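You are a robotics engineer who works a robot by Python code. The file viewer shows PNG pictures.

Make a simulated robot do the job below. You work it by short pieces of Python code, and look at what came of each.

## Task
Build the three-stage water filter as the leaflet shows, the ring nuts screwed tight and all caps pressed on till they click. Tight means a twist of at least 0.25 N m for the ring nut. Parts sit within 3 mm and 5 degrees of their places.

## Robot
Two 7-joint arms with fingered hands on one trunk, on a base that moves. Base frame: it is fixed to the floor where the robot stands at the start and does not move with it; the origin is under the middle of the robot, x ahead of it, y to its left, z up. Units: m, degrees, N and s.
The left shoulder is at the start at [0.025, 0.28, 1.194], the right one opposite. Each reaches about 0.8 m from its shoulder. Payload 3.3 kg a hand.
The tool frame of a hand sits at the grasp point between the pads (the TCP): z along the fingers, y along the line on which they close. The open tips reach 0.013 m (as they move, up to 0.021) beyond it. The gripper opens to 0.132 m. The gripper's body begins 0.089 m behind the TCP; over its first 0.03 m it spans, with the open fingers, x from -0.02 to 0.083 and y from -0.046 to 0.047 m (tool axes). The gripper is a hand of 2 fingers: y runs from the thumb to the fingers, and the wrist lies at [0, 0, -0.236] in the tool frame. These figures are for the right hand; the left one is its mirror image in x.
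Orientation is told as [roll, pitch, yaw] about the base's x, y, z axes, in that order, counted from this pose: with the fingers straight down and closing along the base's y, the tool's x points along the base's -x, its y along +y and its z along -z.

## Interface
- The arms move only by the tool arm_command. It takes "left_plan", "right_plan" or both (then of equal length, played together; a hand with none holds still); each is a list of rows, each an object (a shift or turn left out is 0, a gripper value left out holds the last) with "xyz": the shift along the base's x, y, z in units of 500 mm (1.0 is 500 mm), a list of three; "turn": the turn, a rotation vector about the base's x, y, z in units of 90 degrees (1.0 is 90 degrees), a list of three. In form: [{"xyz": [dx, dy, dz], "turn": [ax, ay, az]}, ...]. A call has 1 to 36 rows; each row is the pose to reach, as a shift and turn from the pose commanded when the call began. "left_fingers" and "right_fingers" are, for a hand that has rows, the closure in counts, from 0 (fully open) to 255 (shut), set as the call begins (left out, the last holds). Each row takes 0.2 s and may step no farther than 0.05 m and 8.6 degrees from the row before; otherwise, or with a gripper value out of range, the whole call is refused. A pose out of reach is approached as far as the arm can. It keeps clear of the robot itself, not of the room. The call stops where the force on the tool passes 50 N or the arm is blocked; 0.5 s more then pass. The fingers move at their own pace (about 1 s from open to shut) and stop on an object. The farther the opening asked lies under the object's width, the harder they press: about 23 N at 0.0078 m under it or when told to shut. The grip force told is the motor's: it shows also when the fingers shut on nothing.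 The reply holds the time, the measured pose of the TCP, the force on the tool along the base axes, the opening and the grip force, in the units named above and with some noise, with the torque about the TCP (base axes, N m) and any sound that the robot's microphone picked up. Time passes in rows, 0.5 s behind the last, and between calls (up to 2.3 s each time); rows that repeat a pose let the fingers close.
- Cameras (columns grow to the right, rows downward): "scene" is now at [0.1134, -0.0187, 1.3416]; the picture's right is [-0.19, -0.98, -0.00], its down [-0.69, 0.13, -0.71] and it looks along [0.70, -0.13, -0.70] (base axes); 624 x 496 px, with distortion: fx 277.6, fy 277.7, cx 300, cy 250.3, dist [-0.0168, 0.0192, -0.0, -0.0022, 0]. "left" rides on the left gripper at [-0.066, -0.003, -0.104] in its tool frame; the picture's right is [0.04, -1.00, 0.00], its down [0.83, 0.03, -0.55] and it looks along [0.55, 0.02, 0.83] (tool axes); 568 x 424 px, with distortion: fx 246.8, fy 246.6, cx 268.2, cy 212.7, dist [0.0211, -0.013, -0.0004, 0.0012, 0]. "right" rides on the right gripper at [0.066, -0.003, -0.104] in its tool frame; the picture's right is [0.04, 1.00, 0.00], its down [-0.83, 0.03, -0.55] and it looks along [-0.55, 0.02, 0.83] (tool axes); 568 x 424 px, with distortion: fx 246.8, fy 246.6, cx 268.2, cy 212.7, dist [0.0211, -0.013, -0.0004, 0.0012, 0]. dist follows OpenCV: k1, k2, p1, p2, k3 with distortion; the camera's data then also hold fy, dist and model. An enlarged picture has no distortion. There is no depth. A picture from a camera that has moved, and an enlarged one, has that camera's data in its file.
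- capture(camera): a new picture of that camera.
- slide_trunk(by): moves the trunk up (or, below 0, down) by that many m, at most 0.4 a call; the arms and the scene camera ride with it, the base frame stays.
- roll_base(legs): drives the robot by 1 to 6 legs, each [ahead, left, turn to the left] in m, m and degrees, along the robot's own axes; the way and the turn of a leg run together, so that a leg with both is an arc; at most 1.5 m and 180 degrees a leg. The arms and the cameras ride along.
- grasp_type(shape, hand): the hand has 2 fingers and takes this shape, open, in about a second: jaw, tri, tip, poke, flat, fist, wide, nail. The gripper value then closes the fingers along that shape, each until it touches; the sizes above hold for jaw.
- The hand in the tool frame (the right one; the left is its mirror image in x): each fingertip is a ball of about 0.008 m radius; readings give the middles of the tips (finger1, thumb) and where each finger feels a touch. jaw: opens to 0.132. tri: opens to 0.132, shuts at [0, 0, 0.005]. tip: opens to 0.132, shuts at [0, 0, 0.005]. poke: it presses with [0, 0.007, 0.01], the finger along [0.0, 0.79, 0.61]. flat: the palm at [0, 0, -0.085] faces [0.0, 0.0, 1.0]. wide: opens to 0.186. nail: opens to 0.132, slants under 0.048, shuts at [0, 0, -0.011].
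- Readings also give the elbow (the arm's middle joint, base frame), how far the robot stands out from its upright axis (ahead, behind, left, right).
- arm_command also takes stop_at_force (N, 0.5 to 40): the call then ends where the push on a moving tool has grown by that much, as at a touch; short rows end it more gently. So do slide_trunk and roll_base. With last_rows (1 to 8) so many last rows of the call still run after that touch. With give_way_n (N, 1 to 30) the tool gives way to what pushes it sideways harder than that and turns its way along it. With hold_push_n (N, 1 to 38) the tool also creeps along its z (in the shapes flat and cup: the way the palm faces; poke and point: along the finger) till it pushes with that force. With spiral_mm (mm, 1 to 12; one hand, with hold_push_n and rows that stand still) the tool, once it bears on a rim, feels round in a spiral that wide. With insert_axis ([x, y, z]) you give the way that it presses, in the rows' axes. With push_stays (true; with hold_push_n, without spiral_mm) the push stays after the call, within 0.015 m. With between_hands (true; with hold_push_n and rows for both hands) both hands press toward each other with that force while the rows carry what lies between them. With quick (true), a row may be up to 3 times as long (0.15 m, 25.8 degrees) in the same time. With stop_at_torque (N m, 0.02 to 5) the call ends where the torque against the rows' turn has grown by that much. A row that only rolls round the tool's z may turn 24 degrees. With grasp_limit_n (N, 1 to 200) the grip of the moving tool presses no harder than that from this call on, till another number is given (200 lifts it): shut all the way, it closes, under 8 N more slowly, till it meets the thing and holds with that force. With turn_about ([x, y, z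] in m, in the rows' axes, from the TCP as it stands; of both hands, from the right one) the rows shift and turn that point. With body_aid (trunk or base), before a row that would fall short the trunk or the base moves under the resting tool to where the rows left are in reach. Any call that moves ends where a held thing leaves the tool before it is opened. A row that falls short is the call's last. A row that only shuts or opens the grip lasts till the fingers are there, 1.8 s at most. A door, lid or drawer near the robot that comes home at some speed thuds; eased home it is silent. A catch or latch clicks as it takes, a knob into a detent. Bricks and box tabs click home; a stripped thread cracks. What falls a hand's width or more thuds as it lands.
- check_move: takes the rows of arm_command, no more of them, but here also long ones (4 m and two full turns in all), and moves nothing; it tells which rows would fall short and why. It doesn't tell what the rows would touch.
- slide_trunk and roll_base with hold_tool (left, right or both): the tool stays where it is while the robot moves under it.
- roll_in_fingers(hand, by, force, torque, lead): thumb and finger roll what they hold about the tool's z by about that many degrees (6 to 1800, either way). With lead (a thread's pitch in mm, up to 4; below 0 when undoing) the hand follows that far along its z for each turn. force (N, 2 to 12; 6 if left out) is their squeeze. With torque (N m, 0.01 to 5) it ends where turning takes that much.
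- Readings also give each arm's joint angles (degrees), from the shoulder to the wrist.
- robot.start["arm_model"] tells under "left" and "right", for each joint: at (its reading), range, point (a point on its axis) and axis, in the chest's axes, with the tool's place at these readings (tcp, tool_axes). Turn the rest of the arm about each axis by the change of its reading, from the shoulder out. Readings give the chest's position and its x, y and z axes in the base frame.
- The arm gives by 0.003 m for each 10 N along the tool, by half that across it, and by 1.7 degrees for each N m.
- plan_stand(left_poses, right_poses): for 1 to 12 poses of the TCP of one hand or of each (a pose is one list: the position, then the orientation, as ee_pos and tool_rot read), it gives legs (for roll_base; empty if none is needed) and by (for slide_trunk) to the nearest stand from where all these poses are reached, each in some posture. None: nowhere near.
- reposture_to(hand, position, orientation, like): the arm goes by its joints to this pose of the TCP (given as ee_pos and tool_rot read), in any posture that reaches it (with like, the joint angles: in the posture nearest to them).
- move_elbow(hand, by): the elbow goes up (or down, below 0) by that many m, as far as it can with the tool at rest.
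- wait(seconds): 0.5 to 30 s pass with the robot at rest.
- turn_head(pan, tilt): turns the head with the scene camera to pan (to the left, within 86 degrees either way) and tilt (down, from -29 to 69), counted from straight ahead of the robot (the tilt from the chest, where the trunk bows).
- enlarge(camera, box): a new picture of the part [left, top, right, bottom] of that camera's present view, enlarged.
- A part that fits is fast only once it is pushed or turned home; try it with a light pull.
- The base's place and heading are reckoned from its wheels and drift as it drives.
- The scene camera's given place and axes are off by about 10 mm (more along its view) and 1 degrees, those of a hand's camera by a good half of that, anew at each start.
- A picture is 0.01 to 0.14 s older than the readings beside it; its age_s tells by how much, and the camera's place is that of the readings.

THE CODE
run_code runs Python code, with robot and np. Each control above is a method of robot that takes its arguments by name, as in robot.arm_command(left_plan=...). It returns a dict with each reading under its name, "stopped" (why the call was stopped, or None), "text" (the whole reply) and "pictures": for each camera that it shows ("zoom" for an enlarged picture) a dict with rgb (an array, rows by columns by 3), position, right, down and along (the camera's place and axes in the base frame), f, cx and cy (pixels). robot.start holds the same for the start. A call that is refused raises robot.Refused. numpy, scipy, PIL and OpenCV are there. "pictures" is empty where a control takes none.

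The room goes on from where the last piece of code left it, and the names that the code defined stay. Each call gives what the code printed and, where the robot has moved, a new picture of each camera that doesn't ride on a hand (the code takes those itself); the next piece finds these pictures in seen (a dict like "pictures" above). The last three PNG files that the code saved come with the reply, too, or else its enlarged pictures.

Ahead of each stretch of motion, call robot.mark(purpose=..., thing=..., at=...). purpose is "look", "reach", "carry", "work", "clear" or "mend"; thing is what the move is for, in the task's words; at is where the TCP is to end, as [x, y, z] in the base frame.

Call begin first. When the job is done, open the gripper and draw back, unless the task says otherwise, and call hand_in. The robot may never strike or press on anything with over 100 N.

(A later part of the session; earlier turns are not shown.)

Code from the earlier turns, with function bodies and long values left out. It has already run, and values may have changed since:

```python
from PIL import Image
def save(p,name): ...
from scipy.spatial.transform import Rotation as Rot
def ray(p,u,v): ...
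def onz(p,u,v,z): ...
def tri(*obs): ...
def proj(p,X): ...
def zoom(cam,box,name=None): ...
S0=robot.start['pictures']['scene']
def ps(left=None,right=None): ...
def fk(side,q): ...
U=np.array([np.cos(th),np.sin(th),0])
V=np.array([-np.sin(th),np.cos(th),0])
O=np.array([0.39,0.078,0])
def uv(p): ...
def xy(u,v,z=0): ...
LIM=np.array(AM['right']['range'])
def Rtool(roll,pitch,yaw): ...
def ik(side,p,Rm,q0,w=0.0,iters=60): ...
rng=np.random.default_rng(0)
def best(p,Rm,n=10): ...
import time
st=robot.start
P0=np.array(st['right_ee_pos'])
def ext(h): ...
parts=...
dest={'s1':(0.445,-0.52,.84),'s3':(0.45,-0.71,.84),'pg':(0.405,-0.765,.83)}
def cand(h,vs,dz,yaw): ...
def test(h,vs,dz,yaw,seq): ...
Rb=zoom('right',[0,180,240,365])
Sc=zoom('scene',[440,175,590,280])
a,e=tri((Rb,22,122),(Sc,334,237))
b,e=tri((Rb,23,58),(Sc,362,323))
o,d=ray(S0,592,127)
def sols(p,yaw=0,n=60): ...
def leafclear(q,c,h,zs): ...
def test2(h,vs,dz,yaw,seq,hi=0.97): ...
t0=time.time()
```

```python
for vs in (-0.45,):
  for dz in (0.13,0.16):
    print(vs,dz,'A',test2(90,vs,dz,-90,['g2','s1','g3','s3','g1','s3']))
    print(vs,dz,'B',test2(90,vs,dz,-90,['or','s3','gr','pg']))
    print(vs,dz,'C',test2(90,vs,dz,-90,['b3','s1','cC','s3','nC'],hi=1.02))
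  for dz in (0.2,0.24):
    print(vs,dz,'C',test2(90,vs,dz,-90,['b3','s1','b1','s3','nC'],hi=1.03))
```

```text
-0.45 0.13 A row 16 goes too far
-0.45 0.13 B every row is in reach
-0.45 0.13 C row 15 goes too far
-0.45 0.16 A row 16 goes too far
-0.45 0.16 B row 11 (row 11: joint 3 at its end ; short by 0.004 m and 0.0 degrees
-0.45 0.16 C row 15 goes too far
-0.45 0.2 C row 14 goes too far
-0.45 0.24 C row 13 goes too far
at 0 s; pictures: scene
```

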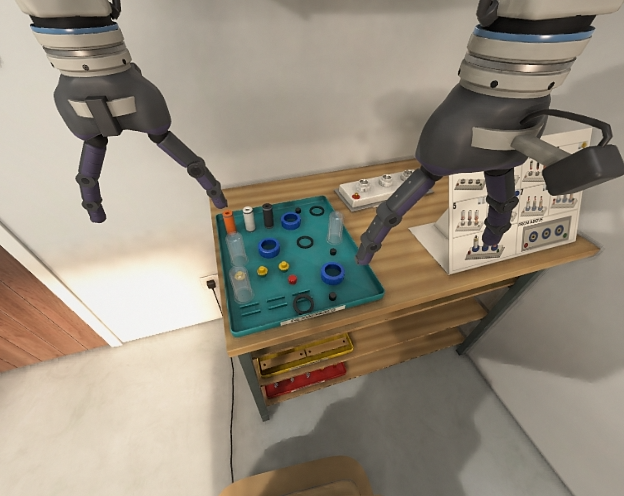

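```python
for vs in (-0.45,):
  for dz in (0.13,):
    print(vs,dz,'A',test2(90,vs,dz,-90,['g2','s1','g3','s3'],hi=0.95))
    print(vs,dz,'C',test2(90,vs,dz,-90,['cC','s3','nC','s1'],hi=1.0))
  for dz in (0.17,0.21):
    print(vs,dz,'C',test2(90,vs,dz,-90,['b3','s1','b1','s3'],hi=1.03))
    print(vs,dz,'C',test2(90,vs,dz,-90,['cC','s3','nC','s1'],hi=1.0))
```

```text
-0.45 0.13 A row 7, 8, 9, 10, 11 (row 7: joint 4 at its end ; short by 0.237 m and 0.0 degrees
-0.45 0.13 C row 1, 2, 3, 4, 5, 6, 7, 8, 9, 10, 11 (row 1: joint 4 at its end ; short by 0.112 m and 35.0 degrees
-0.45 0.17 C row 1, 2, 3, 4, 5, 6, 7, 10, 11, 12 (row 1: joint 1, 4 at its end ; short by 0.273 m and 59.0 degrees
-0.45 0.17 C row 1, 2, 3, 4, 5, 6, 7, 8, 9, 10 (row 1: joint 3, 4 at its end ; short by 0.12 m and 33.0 degrees
-0.45 0.21 C row 1, 2, 3, 4, 5, 6, 7, 11 (row 1: joint 1, 3, 4 at its end ; short by 0.3 m and 60.0 degrees
-0.45 0.21 C row 1, 2, 3, 4, 5, 6, 7, 8 (row 1: joint 3, 4, 7 at its end ; short by 0.084 m and 20.0 degrees
at 0 s; pictures: scene
```

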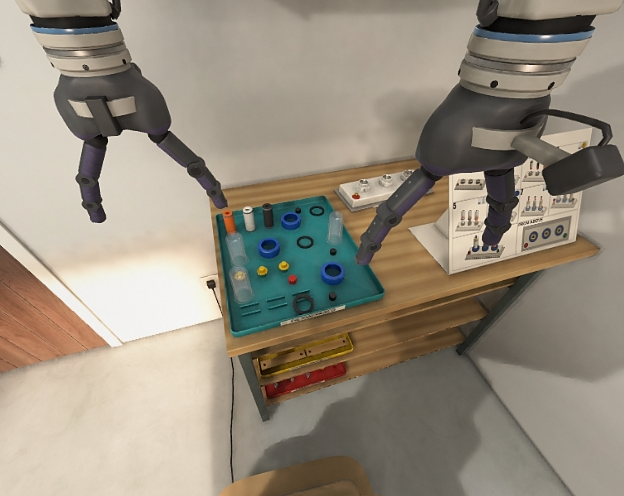

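```python
def leg_to(cur,goal):
    h=np.radians(cur[2]); d=np.array(goal[:2])-np.array(cur[:2])
    d=np.array([[np.cos(h),np.sin(h)],[-np.sin(h),np.cos(h)]])@d
    t=np.radians(goal[2]-cur[2])
    if abs(t)>1e-4:
        Vm=np.array([[np.sin(t),-(1-np.cos(t))],[1-np.cos(t),np.sin(t)]])/t
        d=np.linalg.solve(Vm,d)
    return [float(d[0]),float(d[1]),float(goal[2]-cur[2])]
robot.mark(purpose='reach',thing='sealing rings in the parts tray',at=[0.67,-0.14,0.95])
r=robot.slide_trunk(by=0.13)
g=xy(-0.33,-0.58)
leg=leg_to(r['robot x, y, heading'],[g[0],g[1],48]); print(leg,g)
r=robot.roll_base(legs=[leg]); print(r['text'])
r=robot.turn_head(pan=-72,tilt=50)
print(r['head pan, tilt'])
```

```text
[-0.10715670522555541, -0.5467145046074988, 48.4] [ 0.1214 -0.5328  0.    ]
time: 9.9
left_ee_pos: [0.3289, -0.1308, 1.2731]
left_tool_rot: [0.1, 0.1, 46.1]
left_wrist_force: [0.2, -0.3, 0.0]
left_wrist_torque: [0.02, 0.0, 0.02]
left_finger_gap: 0.1319
left_finger_force: 0.1
left_shape: jaw
left_fingertips: [[-0.0004, 0.0741, 0.005], [0.0001, -0.0746, 0.0045]]
left_joint angles: [147.9, -9.5, -144.6, 72.1, -40.1, 72.1, -93.8]
left_elbow: [0.083, -0.2226, 1.5502]
right_ee_pos: [0.4474, -0.4346, 1.2777]
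right_tool_rot: [0.1, 0.1, 46.0]
right_wrist_force: [-0.2, 0.1, -0.6]
right_wrist_torque: [0.02, 0.02, 0.03]
right_finger_gap: 0.132
right_finger_force: 0.0
right_shape: jaw
right_fingertips: [[-0.0001, 0.0737, 0.0054], [0.0004, -0.0741, 0.0048]]
right_joint angles: [147.1, 25.4, -101.8, 112.7, -83.3, 52.1, 85.0]
right_elbow: [0.5031, -0.6447, 1.5542]
trunk travel left (down, up): [-0.605, 0.156]
robot x, y, heading: [0.106, -0.511, 45.8]
stands out: [0.517, 0.291, 0.339, 0.442]
chest position: [0.1118, -0.5065, 1.3232]
chest axes: [[0.6936, 0.7203, -0.0077], [-0.7203, 0.6936, 0.0008], [0.0059, 0.005, 1.0]]
head pan, tilt: [-11.0, 44.5]
stops so far: 1
stopped in leg 1: the robot was blocked (the scanner: something stands in an arm's way); the commanded pose is now the measured one
[-72.0, 50.0]
at 12 s; pictures: scene
```

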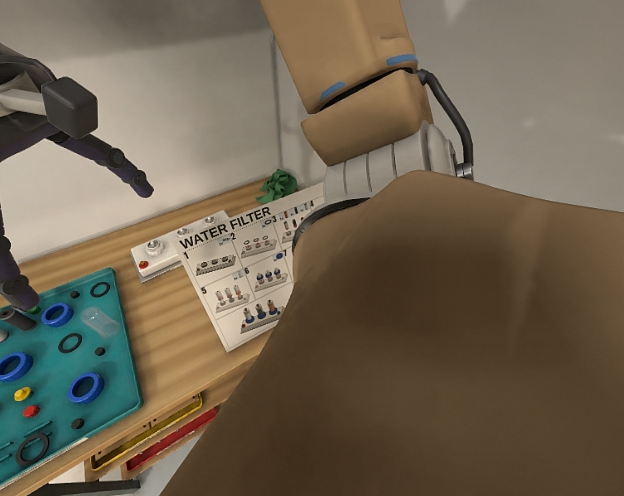

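```python
S1=seen['scene']
zoom('scene',[172,200,302,303],'a.png')
zoom('scene',[195,260,305,355],'b.png')
R1=robot.capture(camera='right')['pictures']['right']; save(R1,'c.png')
```

```text
at 12 s; pictures: a.png, b.png, c.png
```

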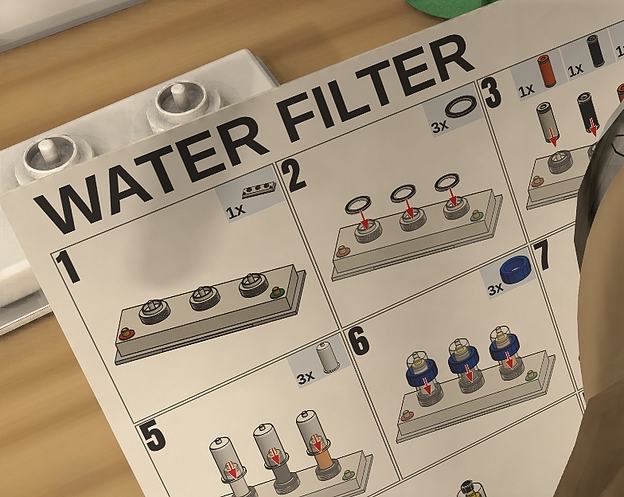

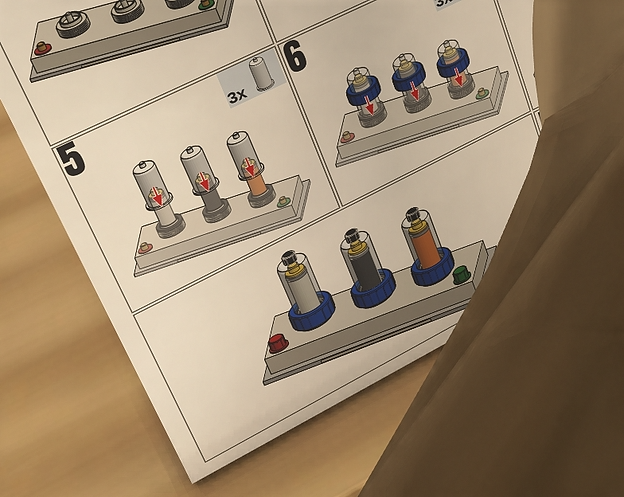

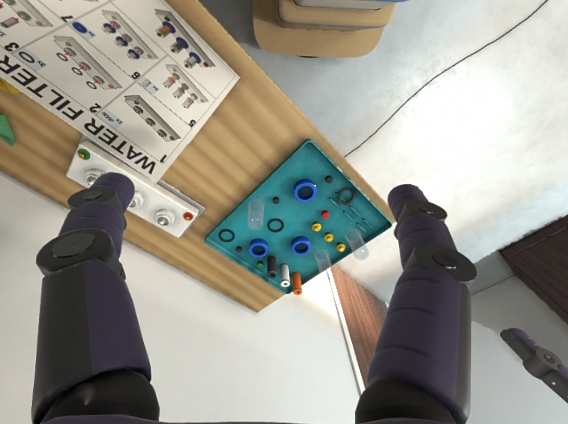

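```python
p=zoom('right',[0,0,130,97]); Image.fromarray(p['rgb'][::-1,::-1]).save('a.png')
zoom('scene',[236,290,290,333],'b.png')
zoom('scene',[272,192,330,245],'c.png')
```

```text
at 12 s; pictures: a.png, b.png, c.png
```

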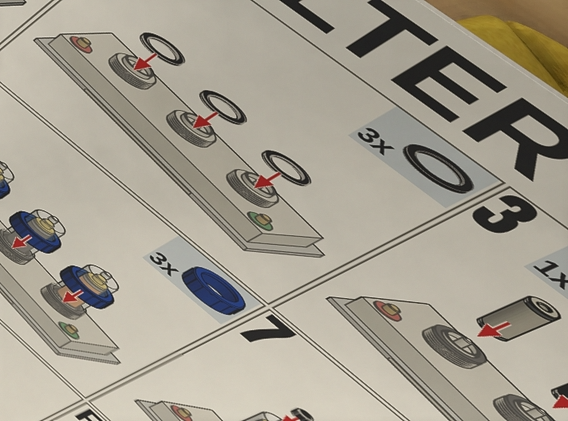

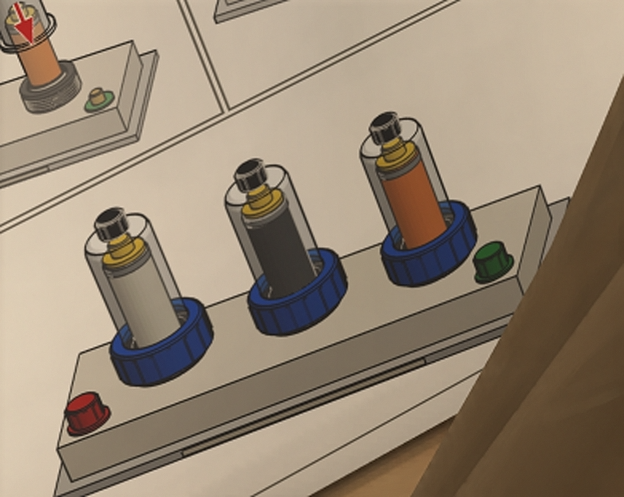

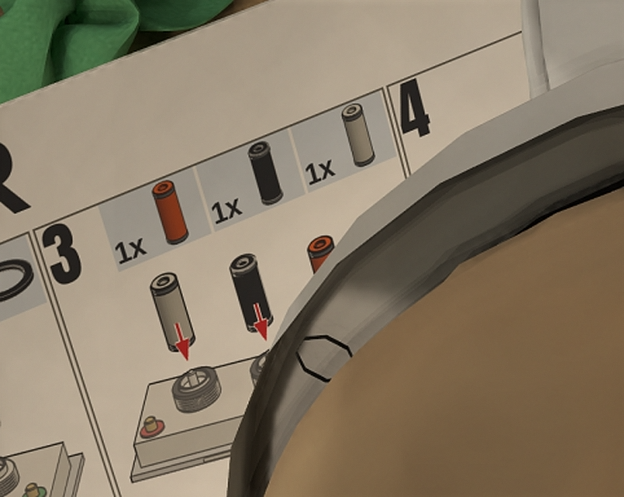

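```python
SZ3=zoom('scene',[0,255,160,470],'a.png')
SZ4=zoom('scene',[120,200,240,295])
RZ3=zoom('right',[195,130,405,300],'b.png')
RZ4=zoom('right',[60,125,220,245])
L1=robot.capture(camera='left')['pictures']['left']; save(L1,'c.png')
robot.mark(purpose='look',thing='room around the right arm',at=[0.447,-0.435,1.278])
r=robot.turn_head(pan=-60,tilt=10)
```

```text
at 13 s; pictures: scene, a.png, b.png, c.png
```

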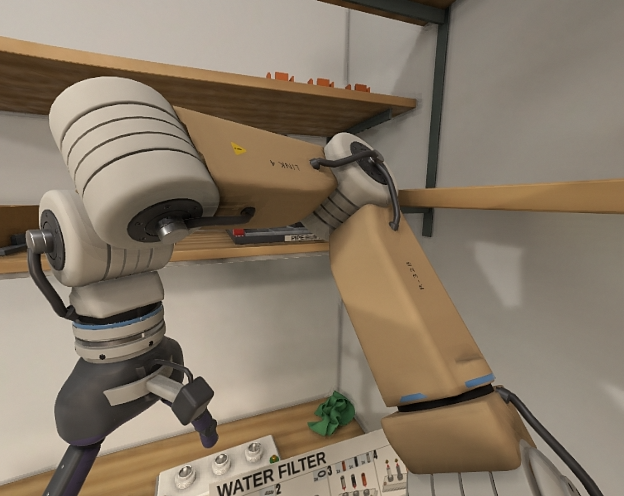

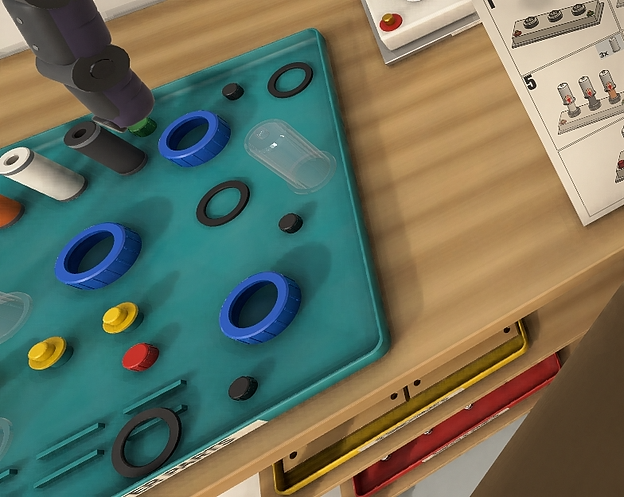

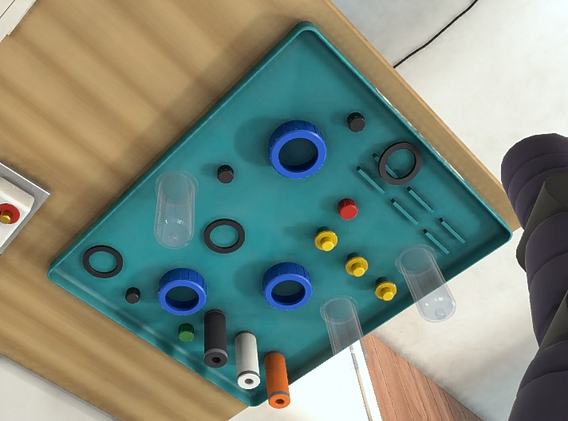

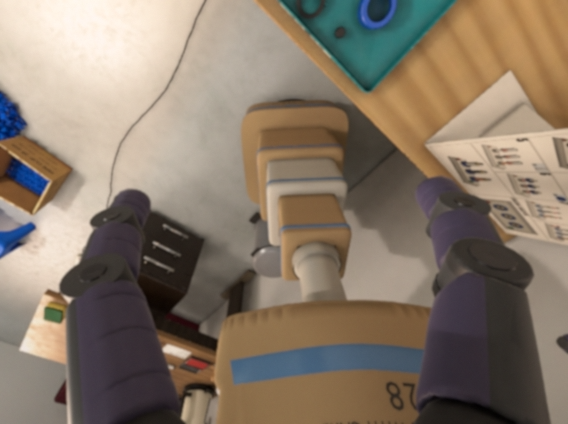

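```python
S2=seen['scene']; print({k:v for k,v in S2.items() if k!='rgb'}, uv(S2['position']))
ZA=zoom('scene',[150,190,370,365],'a.png')
ZB=zoom('scene',[310,0,624,250],'b.png')
ZC=zoom('scene',[0,170,160,297],'c.png')
```

```text
{'position': array([ 0.225 , -0.5245,  1.5347]), 'right': array([-0.2413, -0.9704,  0.0024]), 'down': array([-0.1701,  0.0399, -0.9846]), 'along': array([ 0.9554, -0.238 , -0.1747]), 'f': 277.6, 'cx': 300.0, 'cy': 250.3, 'fy': 277.7, 'dist': array([-0.0168,  0.0192, -0.    , -0.0022,  0.    ]), 'model': 'radial', 'age_s': 0.049} [-0.2261 -0.5823  1.5347]
at 13 s; pictures: a.png, b.png, c.png
```

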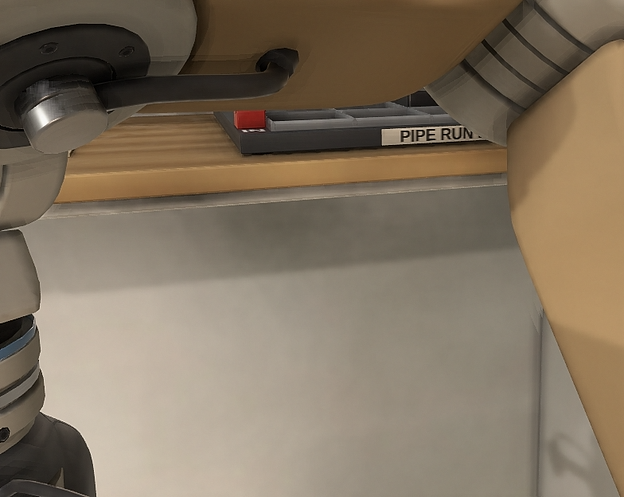

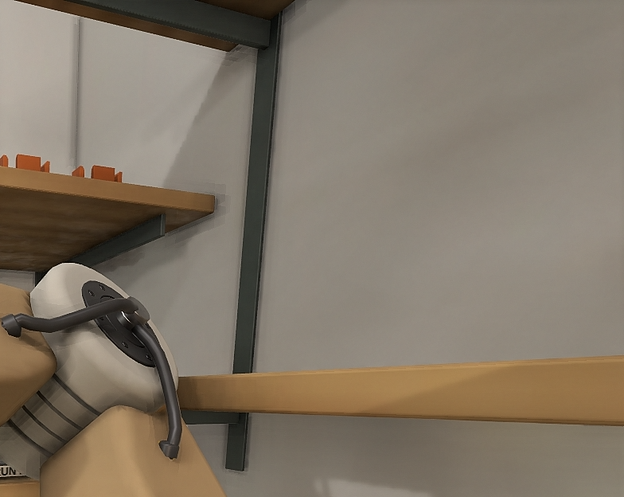

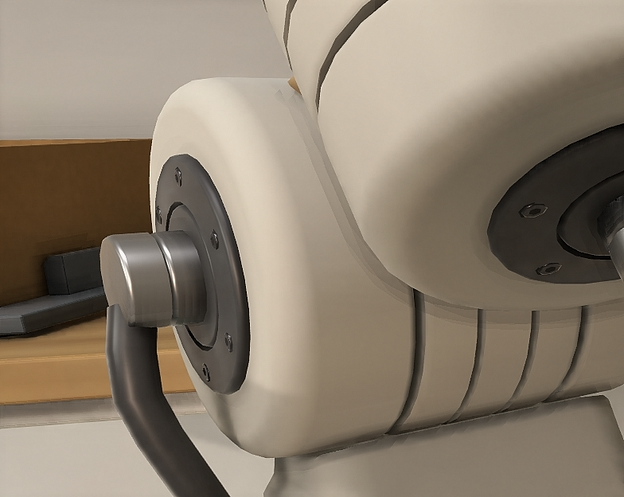

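```python
def onplane(p,u,v,axis,val):
    o,d=ray(p,u,v); n={'u':U,'v':V,'z':np.array([0,0,1.])}[axis]
    return uv(o+d*(val-(o-O)@n)/(d@n))
print('bench back',onplane(S2,180,433,'z',0.79),onplane(S2,335,392,'z',0.79),onplane(S2,362,432,'z',0.79))
for uw in (0.60,0.63):
    print('corner',onplane(ZA,541,400,'u',uw))
    b=onplane(ZA,150,113,'u',uw); print('low shelf back',b)
    f=onplane(ZA,150,172,'z',b[2]); print(' front top',f,onplane(ZA,480,149,'z',b[2]),'bottom',onplane(ZA,150,198,'u',f[0]))
    b=onplane(S2,40,112,'u',uw); print('upper back bottom',b); 
    f=onplane(S2,200,78,'z',b[2]); print(' front bottom',f,onplane(ZB,214,212,'z',b[2]),'top',onplane(ZB,214,195,'u',f[0]))
for vw in (-1.03,-1.06):
    print('rail bottom',onplane(ZB,236,470,'v',vw),'bracket',onplane(ZB,236,412,'v',vw),onplane(ZB,236,424,'v',vw))
    print('top bracket root',onplane(ZB,262,46,'v',vw))
for vs_ in (-0.72,-0.76,-0.8,-0.84):
    print(vs_,onplane(ZB,185,376,'v',vs_),onplane(ZB,185,410,'v',vs_),onplane(ZB,620,355,'v',vs_),onplane(ZB,620,425,'v',vs_))
print('elbow',uv([0.5031,-0.6447,1.5542]))
```

```text
bench back [ 0.6446 -0.4844  0.79  ] [ 0.6497 -1.049   0.79  ] [ 0.4455 -1.0442  0.79  ]
corner [ 0.6    -1.0396  1.0738]
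low shelf back [ 0.6    -0.5906  1.4542]
 front top [ 0.249  -0.5852  1.4542] [ 0.2699 -0.8029  1.4542] bottom [ 0.249  -0.5843  1.4389]
upper back bottom [ 0.6    -0.2651  1.7279]
 front bottom [ 0.2831 -0.5966  1.7279] [ 0.2734 -1.02    1.7279] top [ 0.2831 -1.0269  1.7482]
corner [ 0.63   -1.0562  1.057 ]
low shelf back [ 0.63   -0.5909  1.4513]
 front top [ 0.2662 -0.5853  1.4513] [ 0.2879 -0.8109  1.4513] bottom [ 0.2662 -0.5844  1.4354]
upper back bottom [ 0.63   -0.2536  1.7349]
 front bottom [ 0.3016 -0.5971  1.7349] [ 0.2915 -1.0359  1.7349] top [ 0.3016 -1.0431  1.7559]
rail bottom [ 0.225  -1.03    1.4622] bracket [ 0.2315 -1.03    1.5224] [ 0.2302 -1.03    1.51  ]
top bracket root [ 0.2364 -1.03    1.864 ]
rail bottom [ 0.2552 -1.06    1.4573] bracket [ 0.2622 -1.06    1.5216] [ 0.2607 -1.06    1.5083]
top bracket root [ 0.2674 -1.06    1.8861]
-0.72 [-0.0601 -0.72    1.5432] [-0.0613 -0.72    1.5311] [-0.171  -0.72    1.5426] [-0.1728 -0.72    1.5306]
-0.76 [-0.0119 -0.76    1.5456] [-0.0134 -0.76    1.5301] [-0.155  -0.76    1.5448] [-0.1573 -0.76    1.5294]
-0.8 [ 0.0363 -0.8     1.5481] [ 0.0345 -0.8     1.529 ] [-0.1391 -0.8     1.5471] [-0.1418 -0.8     1.5282]
-0.84 [ 0.0846 -0.84    1.5505] [ 0.0823 -0.84    1.528 ] [-0.1231 -0.84    1.5494] [-0.1263 -0.84    1.527 ]
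elbow [ 0.0382 -0.7305  1.5542]
at 13 s; pictures: none, as the robot has not moved
```

```python
def boxd(S,lo,hi): return np.linalg.norm(S-np.clip(S,lo,hi),axis=1)
LA=np.array([0.045,0.80]);LB=np.array([0.195,1.07])
def clear_uv(W):
    # W: shoulder,j3,elbow,j5,j6,j7 in bench frame
    S=np.vstack([np.linspace(W[i],W[i+1],8) for i in range(len(W)-1)])
    d1=boxd(S,[0.26,-1.1,1.425],[0.7,0.1,1.6]).min()
    d2=boxd(S,[-1.0,-1.1,1.50],[0.3,-0.79,1.56]).min()
    t=np.clip(((S[:,[0,2]]-LA)@(LB-LA))/((LB-LA)@(LB-LA)),0,1); c=LA+t[:,None]*(LB-LA)
    d3=np.linalg.norm(S-np.stack([c[:,0],np.clip(S[:,1],-1.0,-0.565),c[:,1]],1),axis=1).min()
    return np.array([d1,d2,d3])-0.06
def ikfix(p,Rm,q0,fix,iters=40):
    q=np.array(q0,float); free=[i for i in range(7) if i not in fix]
    for i,v in fix.items(): q[i]=v
    for it in range(iters):
        pp,RR,pts,axs=fk('right',q)
        e=np.r_[p-pp,0.3*Rot.from_matrix(Rm@RR.T).as_rotvec()]
        if np.linalg.norm(e)<2e-4: return q,True
        J=np.vstack([np.cross(axs,pp-pts).T,0.3*axs.T])[:,free]
        dq=np.degrees(np.linalg.solve(J.T@J+1e-6*np.eye(len(free)),J.T@e))
        m=np.abs(dq).max()
        if m>20: dq*=20/m
        q[free]+=dq
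    return q,False
class Stand:
    def __init__(s,h,vs,zs,gap=0.03):
        s.h=h;hr=np.radians(h); s.f=np.array([np.cos(hr),np.sin(hr),0]); s.l=np.array([-np.sin(hr),np.cos(hr),0])
        uc=0.075-gap-ext(h); s.c=np.array([uc,vs-(0.025*s.f-0.28*s.l)[1],zs])+0.009*s.f
        s.M=np.stack([s.f,s.l,[0,0,1]],1)
    def tochest(s,p): return s.M.T@(np.array(p)-s.c)
    def W(s,q): return fk('right',q)[2][1:]@s.M.T+s.c
def fam(S,p,j5s=(-80,-65,-50,-30,-10,15,45,70)):
    pc=S.tochest(p); az=np.degrees(np.arctan2(pc[1]+0.28,pc[0]-0.016)); out=[]
    for j5 in j5s:
        for j1,j3,off in ((90,-120,30),(60,-120,-10),(30,-130,60),(130,-100,60)):
            q,ok=ikfix(pc,Rtool(0,0,az),[j1,-az+off,j3,70,j5,25,50],{4:j5})
            q=(q+180)%360-180
            if ok and np.all(q[:6]>=LIM[:6,0]) and np.all(q[:6]<=LIM[:6,1]) and q[5]>-50 and not any(np.abs(q-o).max()<2 for o in out): out.append(q)
    return out
keys={'s1lo':(0.445,-0.52,.835),'s1hi':(0.445,-0.52,1.03),'s3lo':(0.45,-0.71,.835),'s3hi':(0.45,-0.71,1.03),'pg':(0.405,-0.765,.83),'g1':(0.395,-0.331,.79),'g2':(0.256,-0.248,.79),'g2hi':(0.256,-0.248,.97)}
for h,vs,zs in ((78,-0.55,1.28),(90,-0.57,1.30)):
    S=Stand(h,vs,zs); print('==',h,vs,zs,S.c)
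    for k,p in keys.items():
        print(k)
        for q in fam(S,p): W=S.W(q); print('   ',np.round(q).astype(int),clear_uv(W).round(2),W[2].round(2))
```

```text
4  75  31  73 -65  -1  46] [0.12 0.25 0.12] [ 0.31 -0.64  1.23]
    [  89   97 -130   77  -50    8   57] [0.1  0.23 0.14] [ 0.32 -0.63  1.26]
    [ -9  98 -52  81 -30  16  70] [0.07 0.23 0.16] [ 0.33 -0.59  1.3 ]
    [-43 106 -37  83 -10  19  83] [0.05 0.25 0.17] [ 0.33 -0.55  1.31]
    [137  74 143  83 -10  19  84] [0.05 0.25 0.17] [ 0.33 -0.55  1.31]
    [-64 116 -38  82  15  19 100] [0.05 0.26 0.18] [ 0.33 -0.5   1.31]
    [116  64 142  82  15  19 100] [0.05 0.26 0.18] [ 0.33 -0.5   1.31]
    [ 94  52 133  78  45  11 120] [0.09 0.26 0.16] [ 0.31 -0.44  1.27]
    [ 73  43 119  71  70  -6 138] [0.14 0.26 0.14] [ 0.29 -0.42  1.21]
s1hi
    [ 44 113 -57  89 -80  17  56] [0.01 0.13 0.19] [ 0.3  -0.66  1.36]
    [ 28 119 -56  93 -65  24  62] [-0.03  0.12  0.2 ] [ 0.29 -0.65  1.4 ]
    [ 16 124 -57  95 -50  30  68] [-0.06  0.12  0.2 ] [ 0.28 -0.63  1.42]
    [  2 130 -60  98 -30  34  77] [-0.06  0.14  0.2 ] [ 0.27 -0.59  1.45]
    [-10 135 -65  99 -10  36  86] [-0.06  0.18  0.2 ] [ 0.27 -0.55  1.47]
    [-25 140 -72  99  15  35  97] [-0.06  0.23  0.2 ] [ 0.26 -0.5   1.46]
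    [155  40 108  99  15  35  97] [-0.06  0.23  0.2 ] [ 0.26 -0.5   1.46]
    [-43 142 -81  96  45  31 110] [-0.06  0.26  0.2 ] [ 0.27 -0.45  1.43]
    [137  38  99  96  45  31 110] [-0.06  0.26  0.2 ] [ 0.27 -0.45  1.43]
    [-61 142 -90  92  70  22 120] [-0.02  0.26  0.2 ] [ 0.28 -0.41  1.38]
    [119  38  90  92  70  22 120] [-0.02  0.26  0.2 ] [ 0.28 -0.41  1.38]
s3lo
    [ 126  128 -113   47  -80  -20   22] [0.17 0.25 0.07] [ 0.26 -0.72  1.18]
    [-54  52  67  47 -80 -20  22] [0.17 0.25 0.07] [ 0.26 -0.72  1.18]
    [ 108  122 -129   57  -65    5   39] [0.13 0.22 0.11] [ 0.27 -0.72  1.22]
    [  93  117 -136   64  -50   16   52] [0.11 0.2  0.13] [ 0.28 -0.72  1.25]
    [  76  111 -140   69  -30   24   68] [0.08 0.18 0.16] [ 0.29 -0.7   1.28]
    [  58  106 -140   71  -10   27   83] [0.07 0.18 0.16] [ 0.31 -0.67  1.3 ]
    [  23   98 -127   71   15   26  101] [0.07 0.2  0.16] [ 0.32 -0.63  1.29]
s3hi
    [ 63 129 -84  75 -80  20  48] [0.01 0.09 0.2 ] [ 0.25 -0.74  1.36]
    [ 51 131 -88  80 -65  29  55] [-0.02  0.07  0.2 ] [ 0.25 -0.73  1.39]
    [ 40 132 -92  84 -50  35  63] [-0.04  0.06  0.2 ] [ 0.25 -0.71  1.41]
    [ 28 133 -97  87 -30  40  74] [-0.05  0.07  0.2 ] [ 0.25 -0.68  1.44]
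    [  16  132 -102   88  -10   42   85] [-0.06  0.09  0.2 ] [ 0.26 -0.65  1.45]
    [   2  129 -108   88   15   41   98] [-0.06  0.12  0.2 ] [ 0.27 -0.62  1.44]
    [ -16  124 -114   85   45   36  114] [-0.05  0.14  0.2 ] [ 0.3  -0.58  1.42]
    [ -35  117 -117   78   70   26  127] [-0.01  0.16  0.19] [ 0.32 -0.56  1.38]
pg
    [ 119  139 -107   56  -80  -20   27] [0.18 0.24 0.05] [ 0.21 -0.76  1.18]
    [ 104  134 -123   64  -65    1   42] [0.15 0.21 0.09] [ 0.22 -0.77  1.22]
    [  92  129 -133   70  -50   12   54] [0.11 0.19 0.11] [ 0.24 -0.76  1.25]
    [  79  122 -143   74  -30   20   69] [0.08 0.16 0.13] [ 0.26 -0.74  1.29]
    [ -32   91 -101   71   45   14  122] [0.1  0.23 0.14] [ 0.32 -0.63  1.26]
    [-36  91 -97  71  45  14 122] [0.1  0.23 0.14] [ 0.32 -0.63  1.26]
g1
    [ 24  50  -3  47 -80 -43   9] [0.18 0.26 0.05] [ 0.28 -0.5   1.12]
    [ 45  64 -67  57 -65  -5  34] [0.15 0.26 0.1 ] [ 0.31 -0.49  1.18]
    [  68   65 -110   63  -50    9   49] [0.13 0.26 0.13] [ 0.31 -0.47  1.22]
    [ 82  28 139  65  45  12 126] [0.14 0.26 0.17] [ 0.24 -0.34  1.23]
    [ 66  19 107  54  70 -13 152] [0.18 0.26 0.15] [ 0.21 -0.34  1.17]
g2
    [ 40  48 -47  70 -80 -30  31] [0.18 0.26 0.08] [ 0.27 -0.44  1.13]
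    [ 60  53 -87  76 -65 -12  44] [0.15 0.26 0.12] [ 0.29 -0.43  1.18]
    [  78   50 -120   80  -50   -1   55] [0.13 0.26 0.15] [ 0.28 -0.4   1.23]
    [ 85  -1 135  81  45   1 121] [0.18 0.26 0.2 ] [ 0.11 -0.27  1.24]
    [ 68 -10 101  74  70 -17 140] [0.2  0.26 0.19] [ 0.07 -0.28  1.17]
g2hi
    [ 103   61 -110   99  -80    5   62] [0.06 0.26 0.17] [ 0.31 -0.44  1.31]
    [ 119   55 -137  102  -65   11   66] [0.01 0.26 0.19] [ 0.3  -0.43  1.35]
    [117  -4 133 105  45  17 107] [0.06 0.26 0.2 ] [ 0.09 -0.29  1.4 ]
    [103 -12 111 101  70   9 115] [0.08 0.26 0.2 ] [ 0.06 -0.26  1.34]
== 90 -0.57 1.3 [-0.205 -0.586  1.3  ]
s1lo
    [ 133  127 -131   76  -80  -23   39] [0.13 0.24 0.09] [ 0.32 -0.67  1.18]
    [-47  53  49  76 -80 -23  39] [0.13 0.24 0.09] [ 0.32 -0.67  1.18]
    [ 117  118 -138   81  -65   -8   49] [0.11 0.22 0.13] [ 0.34 -0.67  1.23]
    [-63  62  42  81 -65  -8  49] [0.11 0.22 0.13] [ 0.34 -0.67  1.23]
    [  98  110 -138   84  -50    1   58] [0.08 0.21 0.16] [ 0.35 -0.65  1.27]
    [  58  101 -119   87  -30    8   71] [0.06 0.21 0.18] [ 0.36 -0.61  1.31]
    [ -9 100 -71  89 -10  11  84] [0.04 0.23 0.19] [ 0.37 -0.56  1.33]
    [-59 109 -44  89  15  11  99] [0.04 0.24 0.19] [ 0.36 -0.49  1.32]
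    [121  71 136  89  15  11  99] [0.04 0.24 0.19] [ 0.36 -0.49  1.32]
    [ 89  57 135  85  45   3 118] [0.08 0.24 0.18] [ 0.33 -0.43  1.28]
    [ 67  46 125  79  70 -13 135] [0.12 0.24 0.14] [ 0.3  -0.4   1.21]
s1hi
    [ 65 122 -76 101 -80  12  63] [0.   0.11 0.19] [ 0.33 -0.69  1.36]
    [ 48 125 -74 103 -65  18  67] [-0.04  0.09  0.2 ] [ 0.33 -0.67  1.4 ]
    [ 33 128 -74 105 -50  22  72] [-0.06  0.09  0.2 ] [ 0.32 -0.65  1.44]
    [ 16 132 -75 107 -30  26  79] [-0.06  0.12  0.2 ] [ 0.31 -0.61  1.47]
    [  0 135 -78 108 -10  28  86] [-0.06  0.17  0.2 ] [ 0.3  -0.56  1.49]
    [-19 138 -82 108  15  27  95] [-0.06  0.21  0.2 ] [ 0.29 -0.5   1.49]
    [161  42  98 108  15  27  95] [-0.06  0.21  0.2 ] [ 0.29 -0.5   1.49]
    [-42 138 -88 106  45  23 106] [-0.06  0.24  0.2 ] [ 0.29 -0.44  1.45]
    [138  42  92 106  45  23 106] [-0.06  0.24  0.2 ] [ 0.29 -0.44  1.45]
    [-63 138 -93 102  70  16 114] [-0.03  0.24  0.2 ] [ 0.29 -0.4   1.39]
    [117  42  87 102  70  16 114] [-0.03  0.24  0.2 ] [ 0.29 -0.4   1.39]
s3lo
    [ 120  146 -107   64  -80  -23   31] [0.15 0.22 0.07] [ 0.26 -0.76  1.18]
    [ 106  140 -123   71  -65   -5   44] [0.12 0.2  0.12] [ 0.28 -0.77  1.23]
    [  95  134 -134   75  -50    6   55] [0.09 0.18 0.15] [ 0.3  -0.76  1.27]
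    [  82  126 -145   79  -30   14   70] [0.06 0.15 0.18] [ 0.32 -0.73  1.3 ]
s3hi
    [ 74 145 -91  91 -80  13  57] [0.   0.08 0.2 ] [ 0.26 -0.79  1.36]
    [ 62 145 -97  94 -65  21  63] [-0.04  0.04  0.2 ] [ 0.26 -0.77  1.4 ]
    [  52  145 -103   97  -50   26   69] [-0.06  0.02  0.2 ] [ 0.27 -0.75  1.43]
    [  39  142 -110   99  -30   30   77] [-0.06  0.03  0.2 ] [ 0.27 -0.71  1.46]
    [  27  139 -116  100  -10   32   86] [-0.06  0.06  0.2 ] [ 0.29 -0.67  1.48]
    [  11  133 -123  100   15   32   97] [-0.06  0.11  0.2 ] [ 0.3  -0.62  1.47]
    [  -8  123 -128   98   45   27  109] [-0.06  0.14  0.2 ] [ 0.33 -0.57  1.44]
    [ -31  113 -128   93   70   18  119] [-0.02  0.16  0.2 ] [ 0.35 -0.54  1.39]
pg
    [  95  146 -133   80  -50    2   57] [0.1  0.17 0.13] [ 0.25 -0.8   1.26]
    [  84  137 -146   84  -30   10   70] [0.06 0.14 0.14] [ 0.28 -0.77  1.3 ]
    [102  97 123  81  45   5 120] [0.08 0.22 0.15] [ 0.36 -0.62  1.27]
g1
    [ 22  66 -40  59 -65 -11  32] [0.13 0.24 0.11] [ 0.33 -0.5   1.18]
    [ 49  71 -89  65 -50   4  48] [0.11 0.24 0.14] [ 0.34 -0.48  1.22]
    [  79   67 -141   70  -30   13   66] [0.09 0.24 0.16] [ 0.34 -0.45  1.26]
    [ 78  32 141  66  45   7 127] [0.12 0.24 0.17] [ 0.25 -0.34  1.23]
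    [ 60  22 107  56  70 -19 154] [0.16 0.24 0.14] [ 0.21 -0.35  1.17]
g2
    [ 28  46 -27  65 -80 -38  23] [0.15 0.24 0.08] [ 0.27 -0.45  1.13]
    [ 48  55 -73  71 -65 -15  39] [0.13 0.24 0.12] [ 0.3  -0.42  1.18]
    [  70   55 -112   76  -50   -3   52] [0.11 0.24 0.15] [ 0.3  -0.4   1.23]
    [ 81   5 135  77  45   0 124] [0.16 0.24 0.2 ] [ 0.12 -0.29  1.24]
    [ 63  -5  99  69  70 -21 146] [0.16 0.24 0.18] [ 0.08 -0.31  1.17]
g2hi
    [  97   67 -106   98  -80    1   61] [0.05 0.24 0.18] [ 0.33 -0.43  1.31]
    [ 118   62 -138  101  -65    8   65] [0.01 0.24 0.19] [ 0.32 -0.42  1.36]
    [114   1 131 104  45  15 107] [0.06 0.24 0.2 ] [ 0.1 -0.3  1.4]
    [100  -6 110 100  70   6 116] [0.08 0.24 0.2 ] [ 0.07 -0.28  1.34]
at 13 s; pictures: none, as the robot has not moved
```

```python
for k,(a,b) in {'leafTL':((173,234),(157,183)),'leafBL':((228,352),(240,77)),'plateFL':((143,282),(207,208))}.items():
    x,e=tri((S1,*a),(R1,*b)); print(k,uv(x),e)
pairs={'white':((14,160),(248,382)),'black':((82,133),(216,360)),'nutA':((191,133),(183,292)),'nutB':((93,252),(288,288)),'nutC':((256,305),(298,152)),
'g1':((290,80),(103,261)),'g2':((223,203),(224,236)),'g3':((147,442),(400,162)),'capA':((231,89),(133,296)),'capB':((289,221),(225,175)),'capC':((241,387),(356,123)),'red':((138,355),(347,210)),'trayFR':((386,349),(307,24)),'trayBR':((320,29),(47,274))}
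for k,(a,b) in pairs.items():
    x,e=tri((SZ3,*a),(RZ3,*b)); print(k,uv(x),e)
print('edge',[onplane(R1,*q,'z',0.785) for q in ((200,0),(290,105),(395,215))])
zoom('left',[200,180,380,314],'a.png')
print([onplane(L1,*q,'z',z) for q in ((265,262),) for z in (0,0.2,0.4)], onplane(L1,203,240,'z',0),onplane(L1,255,218,'z',0))
```

```text
leafTL [ 0.1567 -0.5738  1.0978] [0.0052, 0.0052]
leafBL [ 0.0268 -0.5714  0.8244] [0.002, 0.002]
plateFL [ 0.3148 -0.4492  0.8401] [0.004, 0.004]
white [ 0.3531 -0.1277  0.8809] [0.0024, 0.0024]
black [ 0.3474 -0.186   0.8859] [0.0022, 0.0022]
nutA [ 0.3153 -0.2649  0.858 ] [0.0003, 0.0003]
nutB [ 0.2392 -0.1707  0.8418] [0.0006, 0.0006]
nutC [ 0.1101 -0.293   0.8382] [0.0014, 0.0014]
g1 [ 0.3671 -0.3455  0.8213] [0.0003, 0.0003]
g2 [ 0.2477 -0.2645  0.8166] [0.0012, 0.0012]
g3 [ 0.05   -0.2003  0.8257] [0.0019, 0.0019]
capA [ 0.3737 -0.2937  0.8372] [0.0004, 0.0004]
capB [ 0.1826 -0.3251  0.83  ] [0.0012, 0.0012]
capC [ 0.0517 -0.2698  0.8276] [0.0019, 0.0019]
red [ 0.1257 -0.1961  0.828 ] [0.0017, 0.0017]
trayFR [ 0.0182 -0.3786  0.8238] [0.0025, 0.0025]
trayBR [ 0.421  -0.387   0.8284] [0.0023, 0.0023]
edge [array([-0.0155, -0.7021,  0.785 ]), array([-0.0012, -0.4527,  0.785 ]), array([ 0.0036, -0.0153,  0.785 ])]
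[array([-1.1323, -0.984 ,  0.    ]), array([-0.972 , -0.8644,  0.2   ]), array([-0.8117, -0.7448,  0.4   ])] [-1.2318 -0.496   0.    ] [-0.8444 -0.6785  0.    ]
at 13 s; pictures: a.png
```

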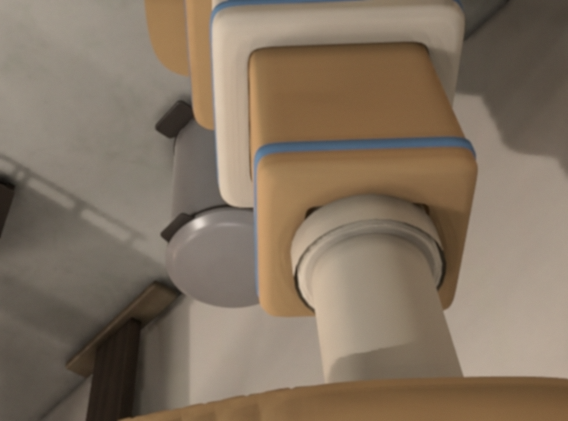

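```python
from scipy.spatial.transform import Slerp
last=r
LOG=[]
def cur(): return np.array(last['right_ee_pos']),Rtool(*last['right_tool_rot'])
def make_rows(wps,step=0.04,astep=7.5,rnd=0.03,ease=True):
    # wps: list of (pos, yaw or matrix or None); corners are rounded, speed is eased in and out
    p0,R0_=cur(); P=[p0];Rs=[R0_]
    for p,y in wps:
        P.append(np.array(p,float)); Rs.append(Rs[-1] if y is None else (Rtool(0,0,y) if np.isscalar(y) else y))
    pts=[];rv=[];acc=np.zeros(3)
    RV=[Rot.from_matrix(R@R0_.T).as_rotvec() for R in Rs]
    for i in range(1,len(RV)):
        n=np.linalg.norm(RV[i])
        if n>1.5:
            alt=RV[i]*(1-2*np.pi/n)
            if np.linalg.norm(alt-RV[i-1])<np.linalg.norm(RV[i]-RV[i-1]): RV[i]=alt
    X=[np.r_[p,w] for p,w in zip(P,RV)]
    path=[X[0]]
    for i in range(1,len(X)-1):
        la=np.linalg.norm((X[i]-X[i-1])[:3])+1e-9; lb=np.linalg.norm((X[i+1]-X[i])[:3])+1e-9
        a=X[i]+(X[i-1]-X[i])*min(0.45,rnd/la); b=X[i]+(X[i+1]-X[i])*min(0.45,rnd/lb)
        for t in np.linspace(0,1,7): path.append((1-t)**2*a+2*t*(1-t)*X[i]+t*t*b)
    path.append(X[-1]); path=np.array(path)
    d=np.diff(path,axis=0); c=np.maximum(np.linalg.norm(d[:,:3],axis=1)/step,np.degrees(np.linalg.norm(d[:,3:],axis=1))/astep)+1e-9
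    s=np.r_[0,np.cumsum(c)]; Ltot=s[-1]
    n=max(1,int(np.ceil(Ltot-1e-6)))
    if ease and Ltot>1.0:
        n=int(np.ceil(Ltot+1)); w=np.ones(n); w[0]=0.6; w[-1]=0.4
    else: w=np.ones(n)
    ss=np.cumsum(w)/w.sum()*Ltot
    Y=np.stack([np.interp(ss,s,path[:,k]) for k in range(6)],1)
    return [{'xyz':((y[:3]-p0)/0.5).tolist(),'turn':(y[3:]/(np.pi/2)).tolist()} for y in Y]
def show(r):
    print('t',r['time'],'pos',np.array(r['right_ee_pos']),'rot',r['right_tool_rot'],'F',r['right_wrist_force'],'T',r['right_wrist_torque'],'gap',r['right_finger_gap'],'gf',r['right_finger_force'])
    print('   q',r['right_joint angles'],'elbow uv',uv(r['right_elbow']).round(3),'stopped',r['stopped'])
    known=('time','left_','right_ee','right_tool','right_wrist_force:','right_wrist_torque:','right_finger_','right_shape','right_fingertips','right_joint','right_elbow','trunk','robot x','stands','chest','head','stops so far')
    for ln in r['text'].split('\n'):
        if not ln.startswith(known): print('   >',ln)
def cmd(rows,**kw):
    global last
    r=robot.arm_command(right_plan=rows,**kw); last=r; LOG.append({k:v for k,v in r.items() if k!='pictures'}); show(r); return r
def go(wps,step=0.04,astep=7.5,rnd=0.03,hold=0,check=False,**kw):
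    rows=make_rows(wps,step,astep,rnd); rows+= [rows[-1]]*hold
    if check:
        t=robot.check_move(right_plan=rows)['text'].split('\n')[0]
        if 'every row is in reach' not in t: raise RuntimeError(t)
    return cmd(rows,**kw)
robot.mark(purpose='reach',thing='sealing rings in the parts tray',at=xy(0.13,-0.43,1.02).tolist())
r=go([(xy(0.075,-0.46,1.16),None)],check=True)
print(r['pictures'].keys())
```

```text
t 14.6 pos [ 0.5114 -0.3706  1.1595] rot [0.1, 0.3, 46.0] F [0.2, -0.1, 0.0] T [0.02, -0.01, 0.02] gap 0.132 gf 0.0
   q [132.7, 20.0, -120.1, 104.2, -66.9, 34.8, 80.8] elbow uv [ 0.073 -0.673  1.505] stopped None
   > right joints allow a turn about the tool's z of: [90.0, -260.0]
dict_keys([])
at 15 s; pictures: scene
```

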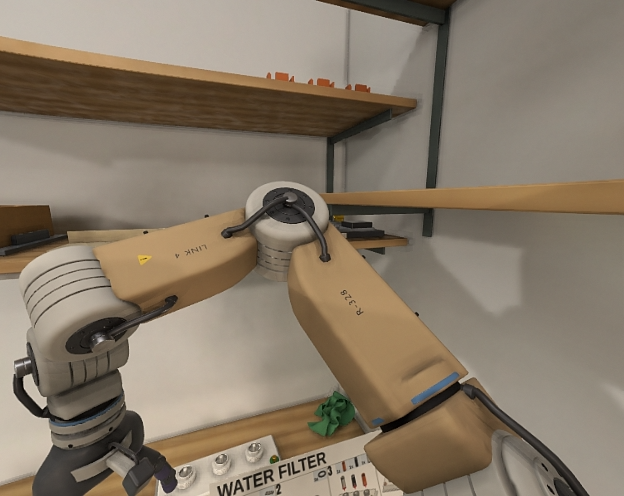

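```python
def chest(r=None):
    r=r or last; return np.array(r['chest position']),np.array(r['chest axes']).T
def simulate(rows,r=None,sub=4,w=None):
    r=r or last; c,M=chest(r); q=np.array(r['right_joint angles'],float)
    p0,R0_,_,_=fk('right',q); prev=np.zeros(6); out=[]
    w=np.ones(7) if w is None else np.array(w,float)
    for row in rows:
        x=np.r_[np.array(row.get('xyz',[0,0,0]))*0.5,np.array(row.get('turn',[0,0,0]))*np.pi/2]
        for t in np.linspace(0,1,sub+1)[1:]:
            y=prev+(x-prev)*t; p=p0+M.T@y[:3]; Rm=Rot.from_rotvec(M.T@y[3:]).as_matrix()@R0_
            for it in range(4):
                pp,RR,pts,axs=fk('right',q)
                e=np.r_[p-pp,0.3*Rot.from_matrix(Rm@RR.T).as_rotvec()]
                J=np.vstack([np.cross(axs,pp-pts).T,0.3*axs.T]); ww=w.copy()
                for k in range(3):
                    dq=np.degrees(ww*(J.T@np.linalg.solve((J*ww)@J.T+2e-5*np.eye(6),e)))
                    bad=((q+dq<LIM[:,0])|(q+dq>LIM[:,1]))&(ww>0)
                    if not bad.any(): break
                    ww[bad]=0
                q=np.clip(q+dq,LIM[:,0],LIM[:,1])
        prev=x; pp,RR,pts,axs=fk('right',q)
        W=np.array([uv(c+M@x_) for x_ in pts[1:]])
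        out.append((q.copy(),np.linalg.norm(p-pp),clear_uv(W),W[2]))
    return out
r0={'chest position':[0.1118,-0.5065,1.3232],'chest axes':[[0.6936,0.7203,-0.0077],[-0.7203,0.6936,0.0008],[0.0059,0.005,1.0]],'right_joint angles':[147.1,25.4,-101.8,112.7,-83.3,52.1,85.0]}
print(last['chest position'],last['chest axes'])
o=simulate([{'xyz':((np.array(last['right_ee_pos'])-[0.4474,-0.4346,1.2777])/0.5).tolist()}],r0,sub=20); print(o[-1])
S3=seen['scene']
Z=zoom('scene',[310,150,440,260],'a.png'); Zs1=Z
print(onplane(S3,408,238,'v',-1.03),onplane(S3,408,246,'v',-1.03),onplane(S3,326,193,'u',0.27),onplane(S3,326,207,'u',0.27))
```

```text
[0.112, -0.5062, 1.3235] [[0.6936, 0.7203, -0.008], [-0.7204, 0.6936, 0.0007], [0.0061, 0.0053, 1.0]]
(array([ 128.4203,   21.5   , -113.5287,  102.9915,  -73.9281,   32.3388,   78.7774]), np.float64(4.718836555483027e-13), array([0.1174, 0.0478, 0.2573]), array([ 0.0826, -0.6721,  1.4884]))
[ 0.2827 -1.03    1.4525] [ 0.2809 -1.03    1.4342] [ 0.27   -0.8144  1.5505] [ 0.27   -0.8149  1.5239]
at 15 s; pictures: a.png
```

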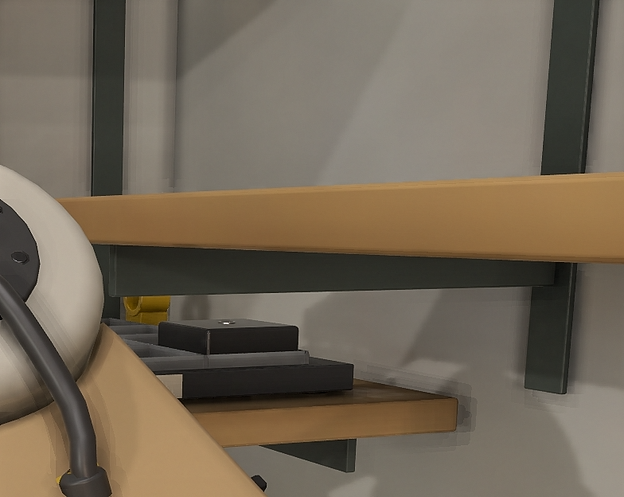

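```python
r=go([(xy(0.125,-0.42,1.01),None)],check=True)
R2=robot.capture(camera='right')['pictures']['right']; save(R2,'a.png')
L2=robot.capture(camera='left')['pictures']['left']
```

```text
t 17.0 pos [ 0.5559 -0.3296  1.0125] rot [0.0, 0.1, 46.0] F [-0.1, -0.5, -0.3] T [0.02, -0.02, -0.02] gap 0.132 gf 0.0
   q [108.5, 14.9, -124.9, 85.7, -61.1, 19.5, 70.4] elbow uv [ 0.105 -0.618  1.398] stopped None
   > right joints allow a turn about the tool's z of: [110.0, -250.0]
at 17 s; pictures: scene, a.png
```

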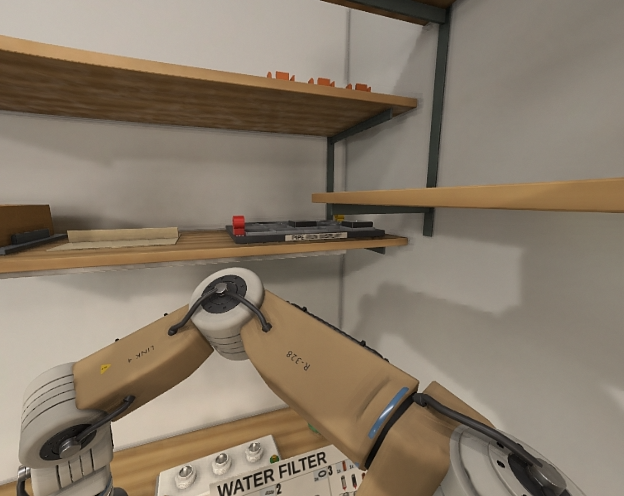

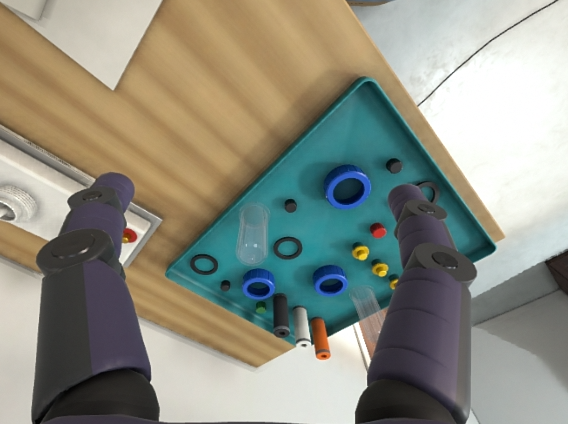

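```python
RZ5=zoom('right',[160,70,430,370],'a.png')
robot.mark(purpose='look',thing='parts tray',at=last['right_ee_pos'])
last=robot.turn_head(pan=-45,tilt=58)
S4=robot.capture(camera='scene')['pictures']['scene']
```

```text
at 19 s; pictures: scene, a.png
```

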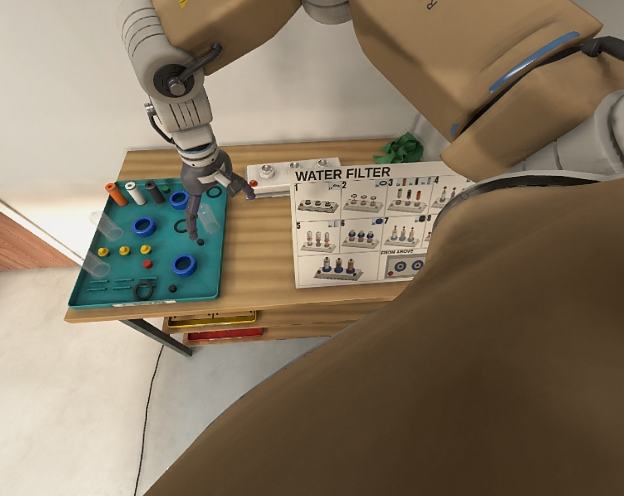

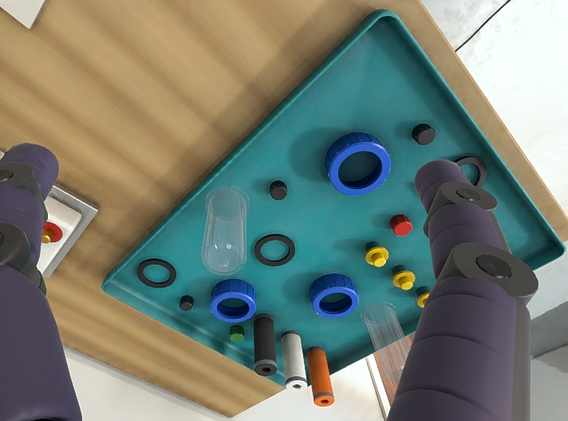

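```python
print('leg',onplane(S4,190,357,'z',0))
for z in (0.12,0.15,0.2): print(z,'low shelf',onplane(S4,200,346,'z',z),onplane(S4,320,338,'z',z))
for z in (0.78,0.80,0.82): print(z,'edge',onplane(S4,66,319,'z',z),onplane(S4,390,299,'z',z))
pairs={'white':((296,382),(248,382)),'black':((266,369),(216,360)),'nutA':((233,304),(183,292)),'nutB':((334,297),(288,288)),'nutC':((357,167),(298,152)),
'g1':((157,273),(103,261)),'g2':((275,250),(224,236)),'capA':((186,304),(133,296)),'capB':((278,191),(225,175)),'capC':((423,136),(356,123)),'red':((401,226),(347,210))}
for k,(a,b) in pairs.items():
    x,e=tri((RZ5,*a),(RZ3,*b)); print(k,uv(x),e)
zoom('scene',[380,172,480,250],'a.png')
SZ5=zoom('scene',[60,170,235,315],'b.png')
SZ6=zoom('scene',[240,135,350,215],'c.png')
```

```text
leg [ 0.0691 -0.0335  0.    ]
0.12 low shelf [ 0.0882 -0.1165  0.12  ] [ 0.0785 -0.6769  0.12  ]
0.15 low shelf [ 0.0806 -0.1263  0.15  ] [ 0.0711 -0.6741  0.15  ]
0.2 low shelf [ 0.0679 -0.1426  0.2   ] [ 0.0587 -0.6694  0.2   ]
0.78 edge [0.0134 0.0014 0.78  ] [-0.0014 -0.8065  0.78  ]
0.8 edge [ 0.0055 -0.0151  0.8   ] [-0.0088 -0.7989  0.8   ]
0.82 edge [-0.0023 -0.0315  0.82  ] [-0.0162 -0.7913  0.82  ]
white [ 0.367  -0.1105  0.865 ] [0.0007, 0.0007]
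black [ 0.3542 -0.1785  0.8795] [0.0001, 0.0001]
nutA [ 0.3241 -0.2587  0.8455] [0.0006, 0.0006]
nutB [ 0.2531 -0.1524  0.8176] [0.0008, 0.0008]
nutC [ 0.1202 -0.2751  0.8074] [0.0014, 0.0014]
g1 [ 0.3704 -0.3424  0.817 ] [0.0012, 0.0012]
g2 [ 0.2455 -0.2664  0.8225] [0.0004, 0.0004]
capA [ 0.3832 -0.287   0.825 ] [0.0002, 0.0002]
capB [ 0.1884 -0.3189  0.8199] [0.0013, 0.0013]
capC [ 0.0572 -0.2533  0.8034] [0.0016, 0.0016]
red [ 0.1319 -0.1835  0.8131] [0.0011, 0.0011]
at 19 s; pictures: a.png, b.png, c.png
```

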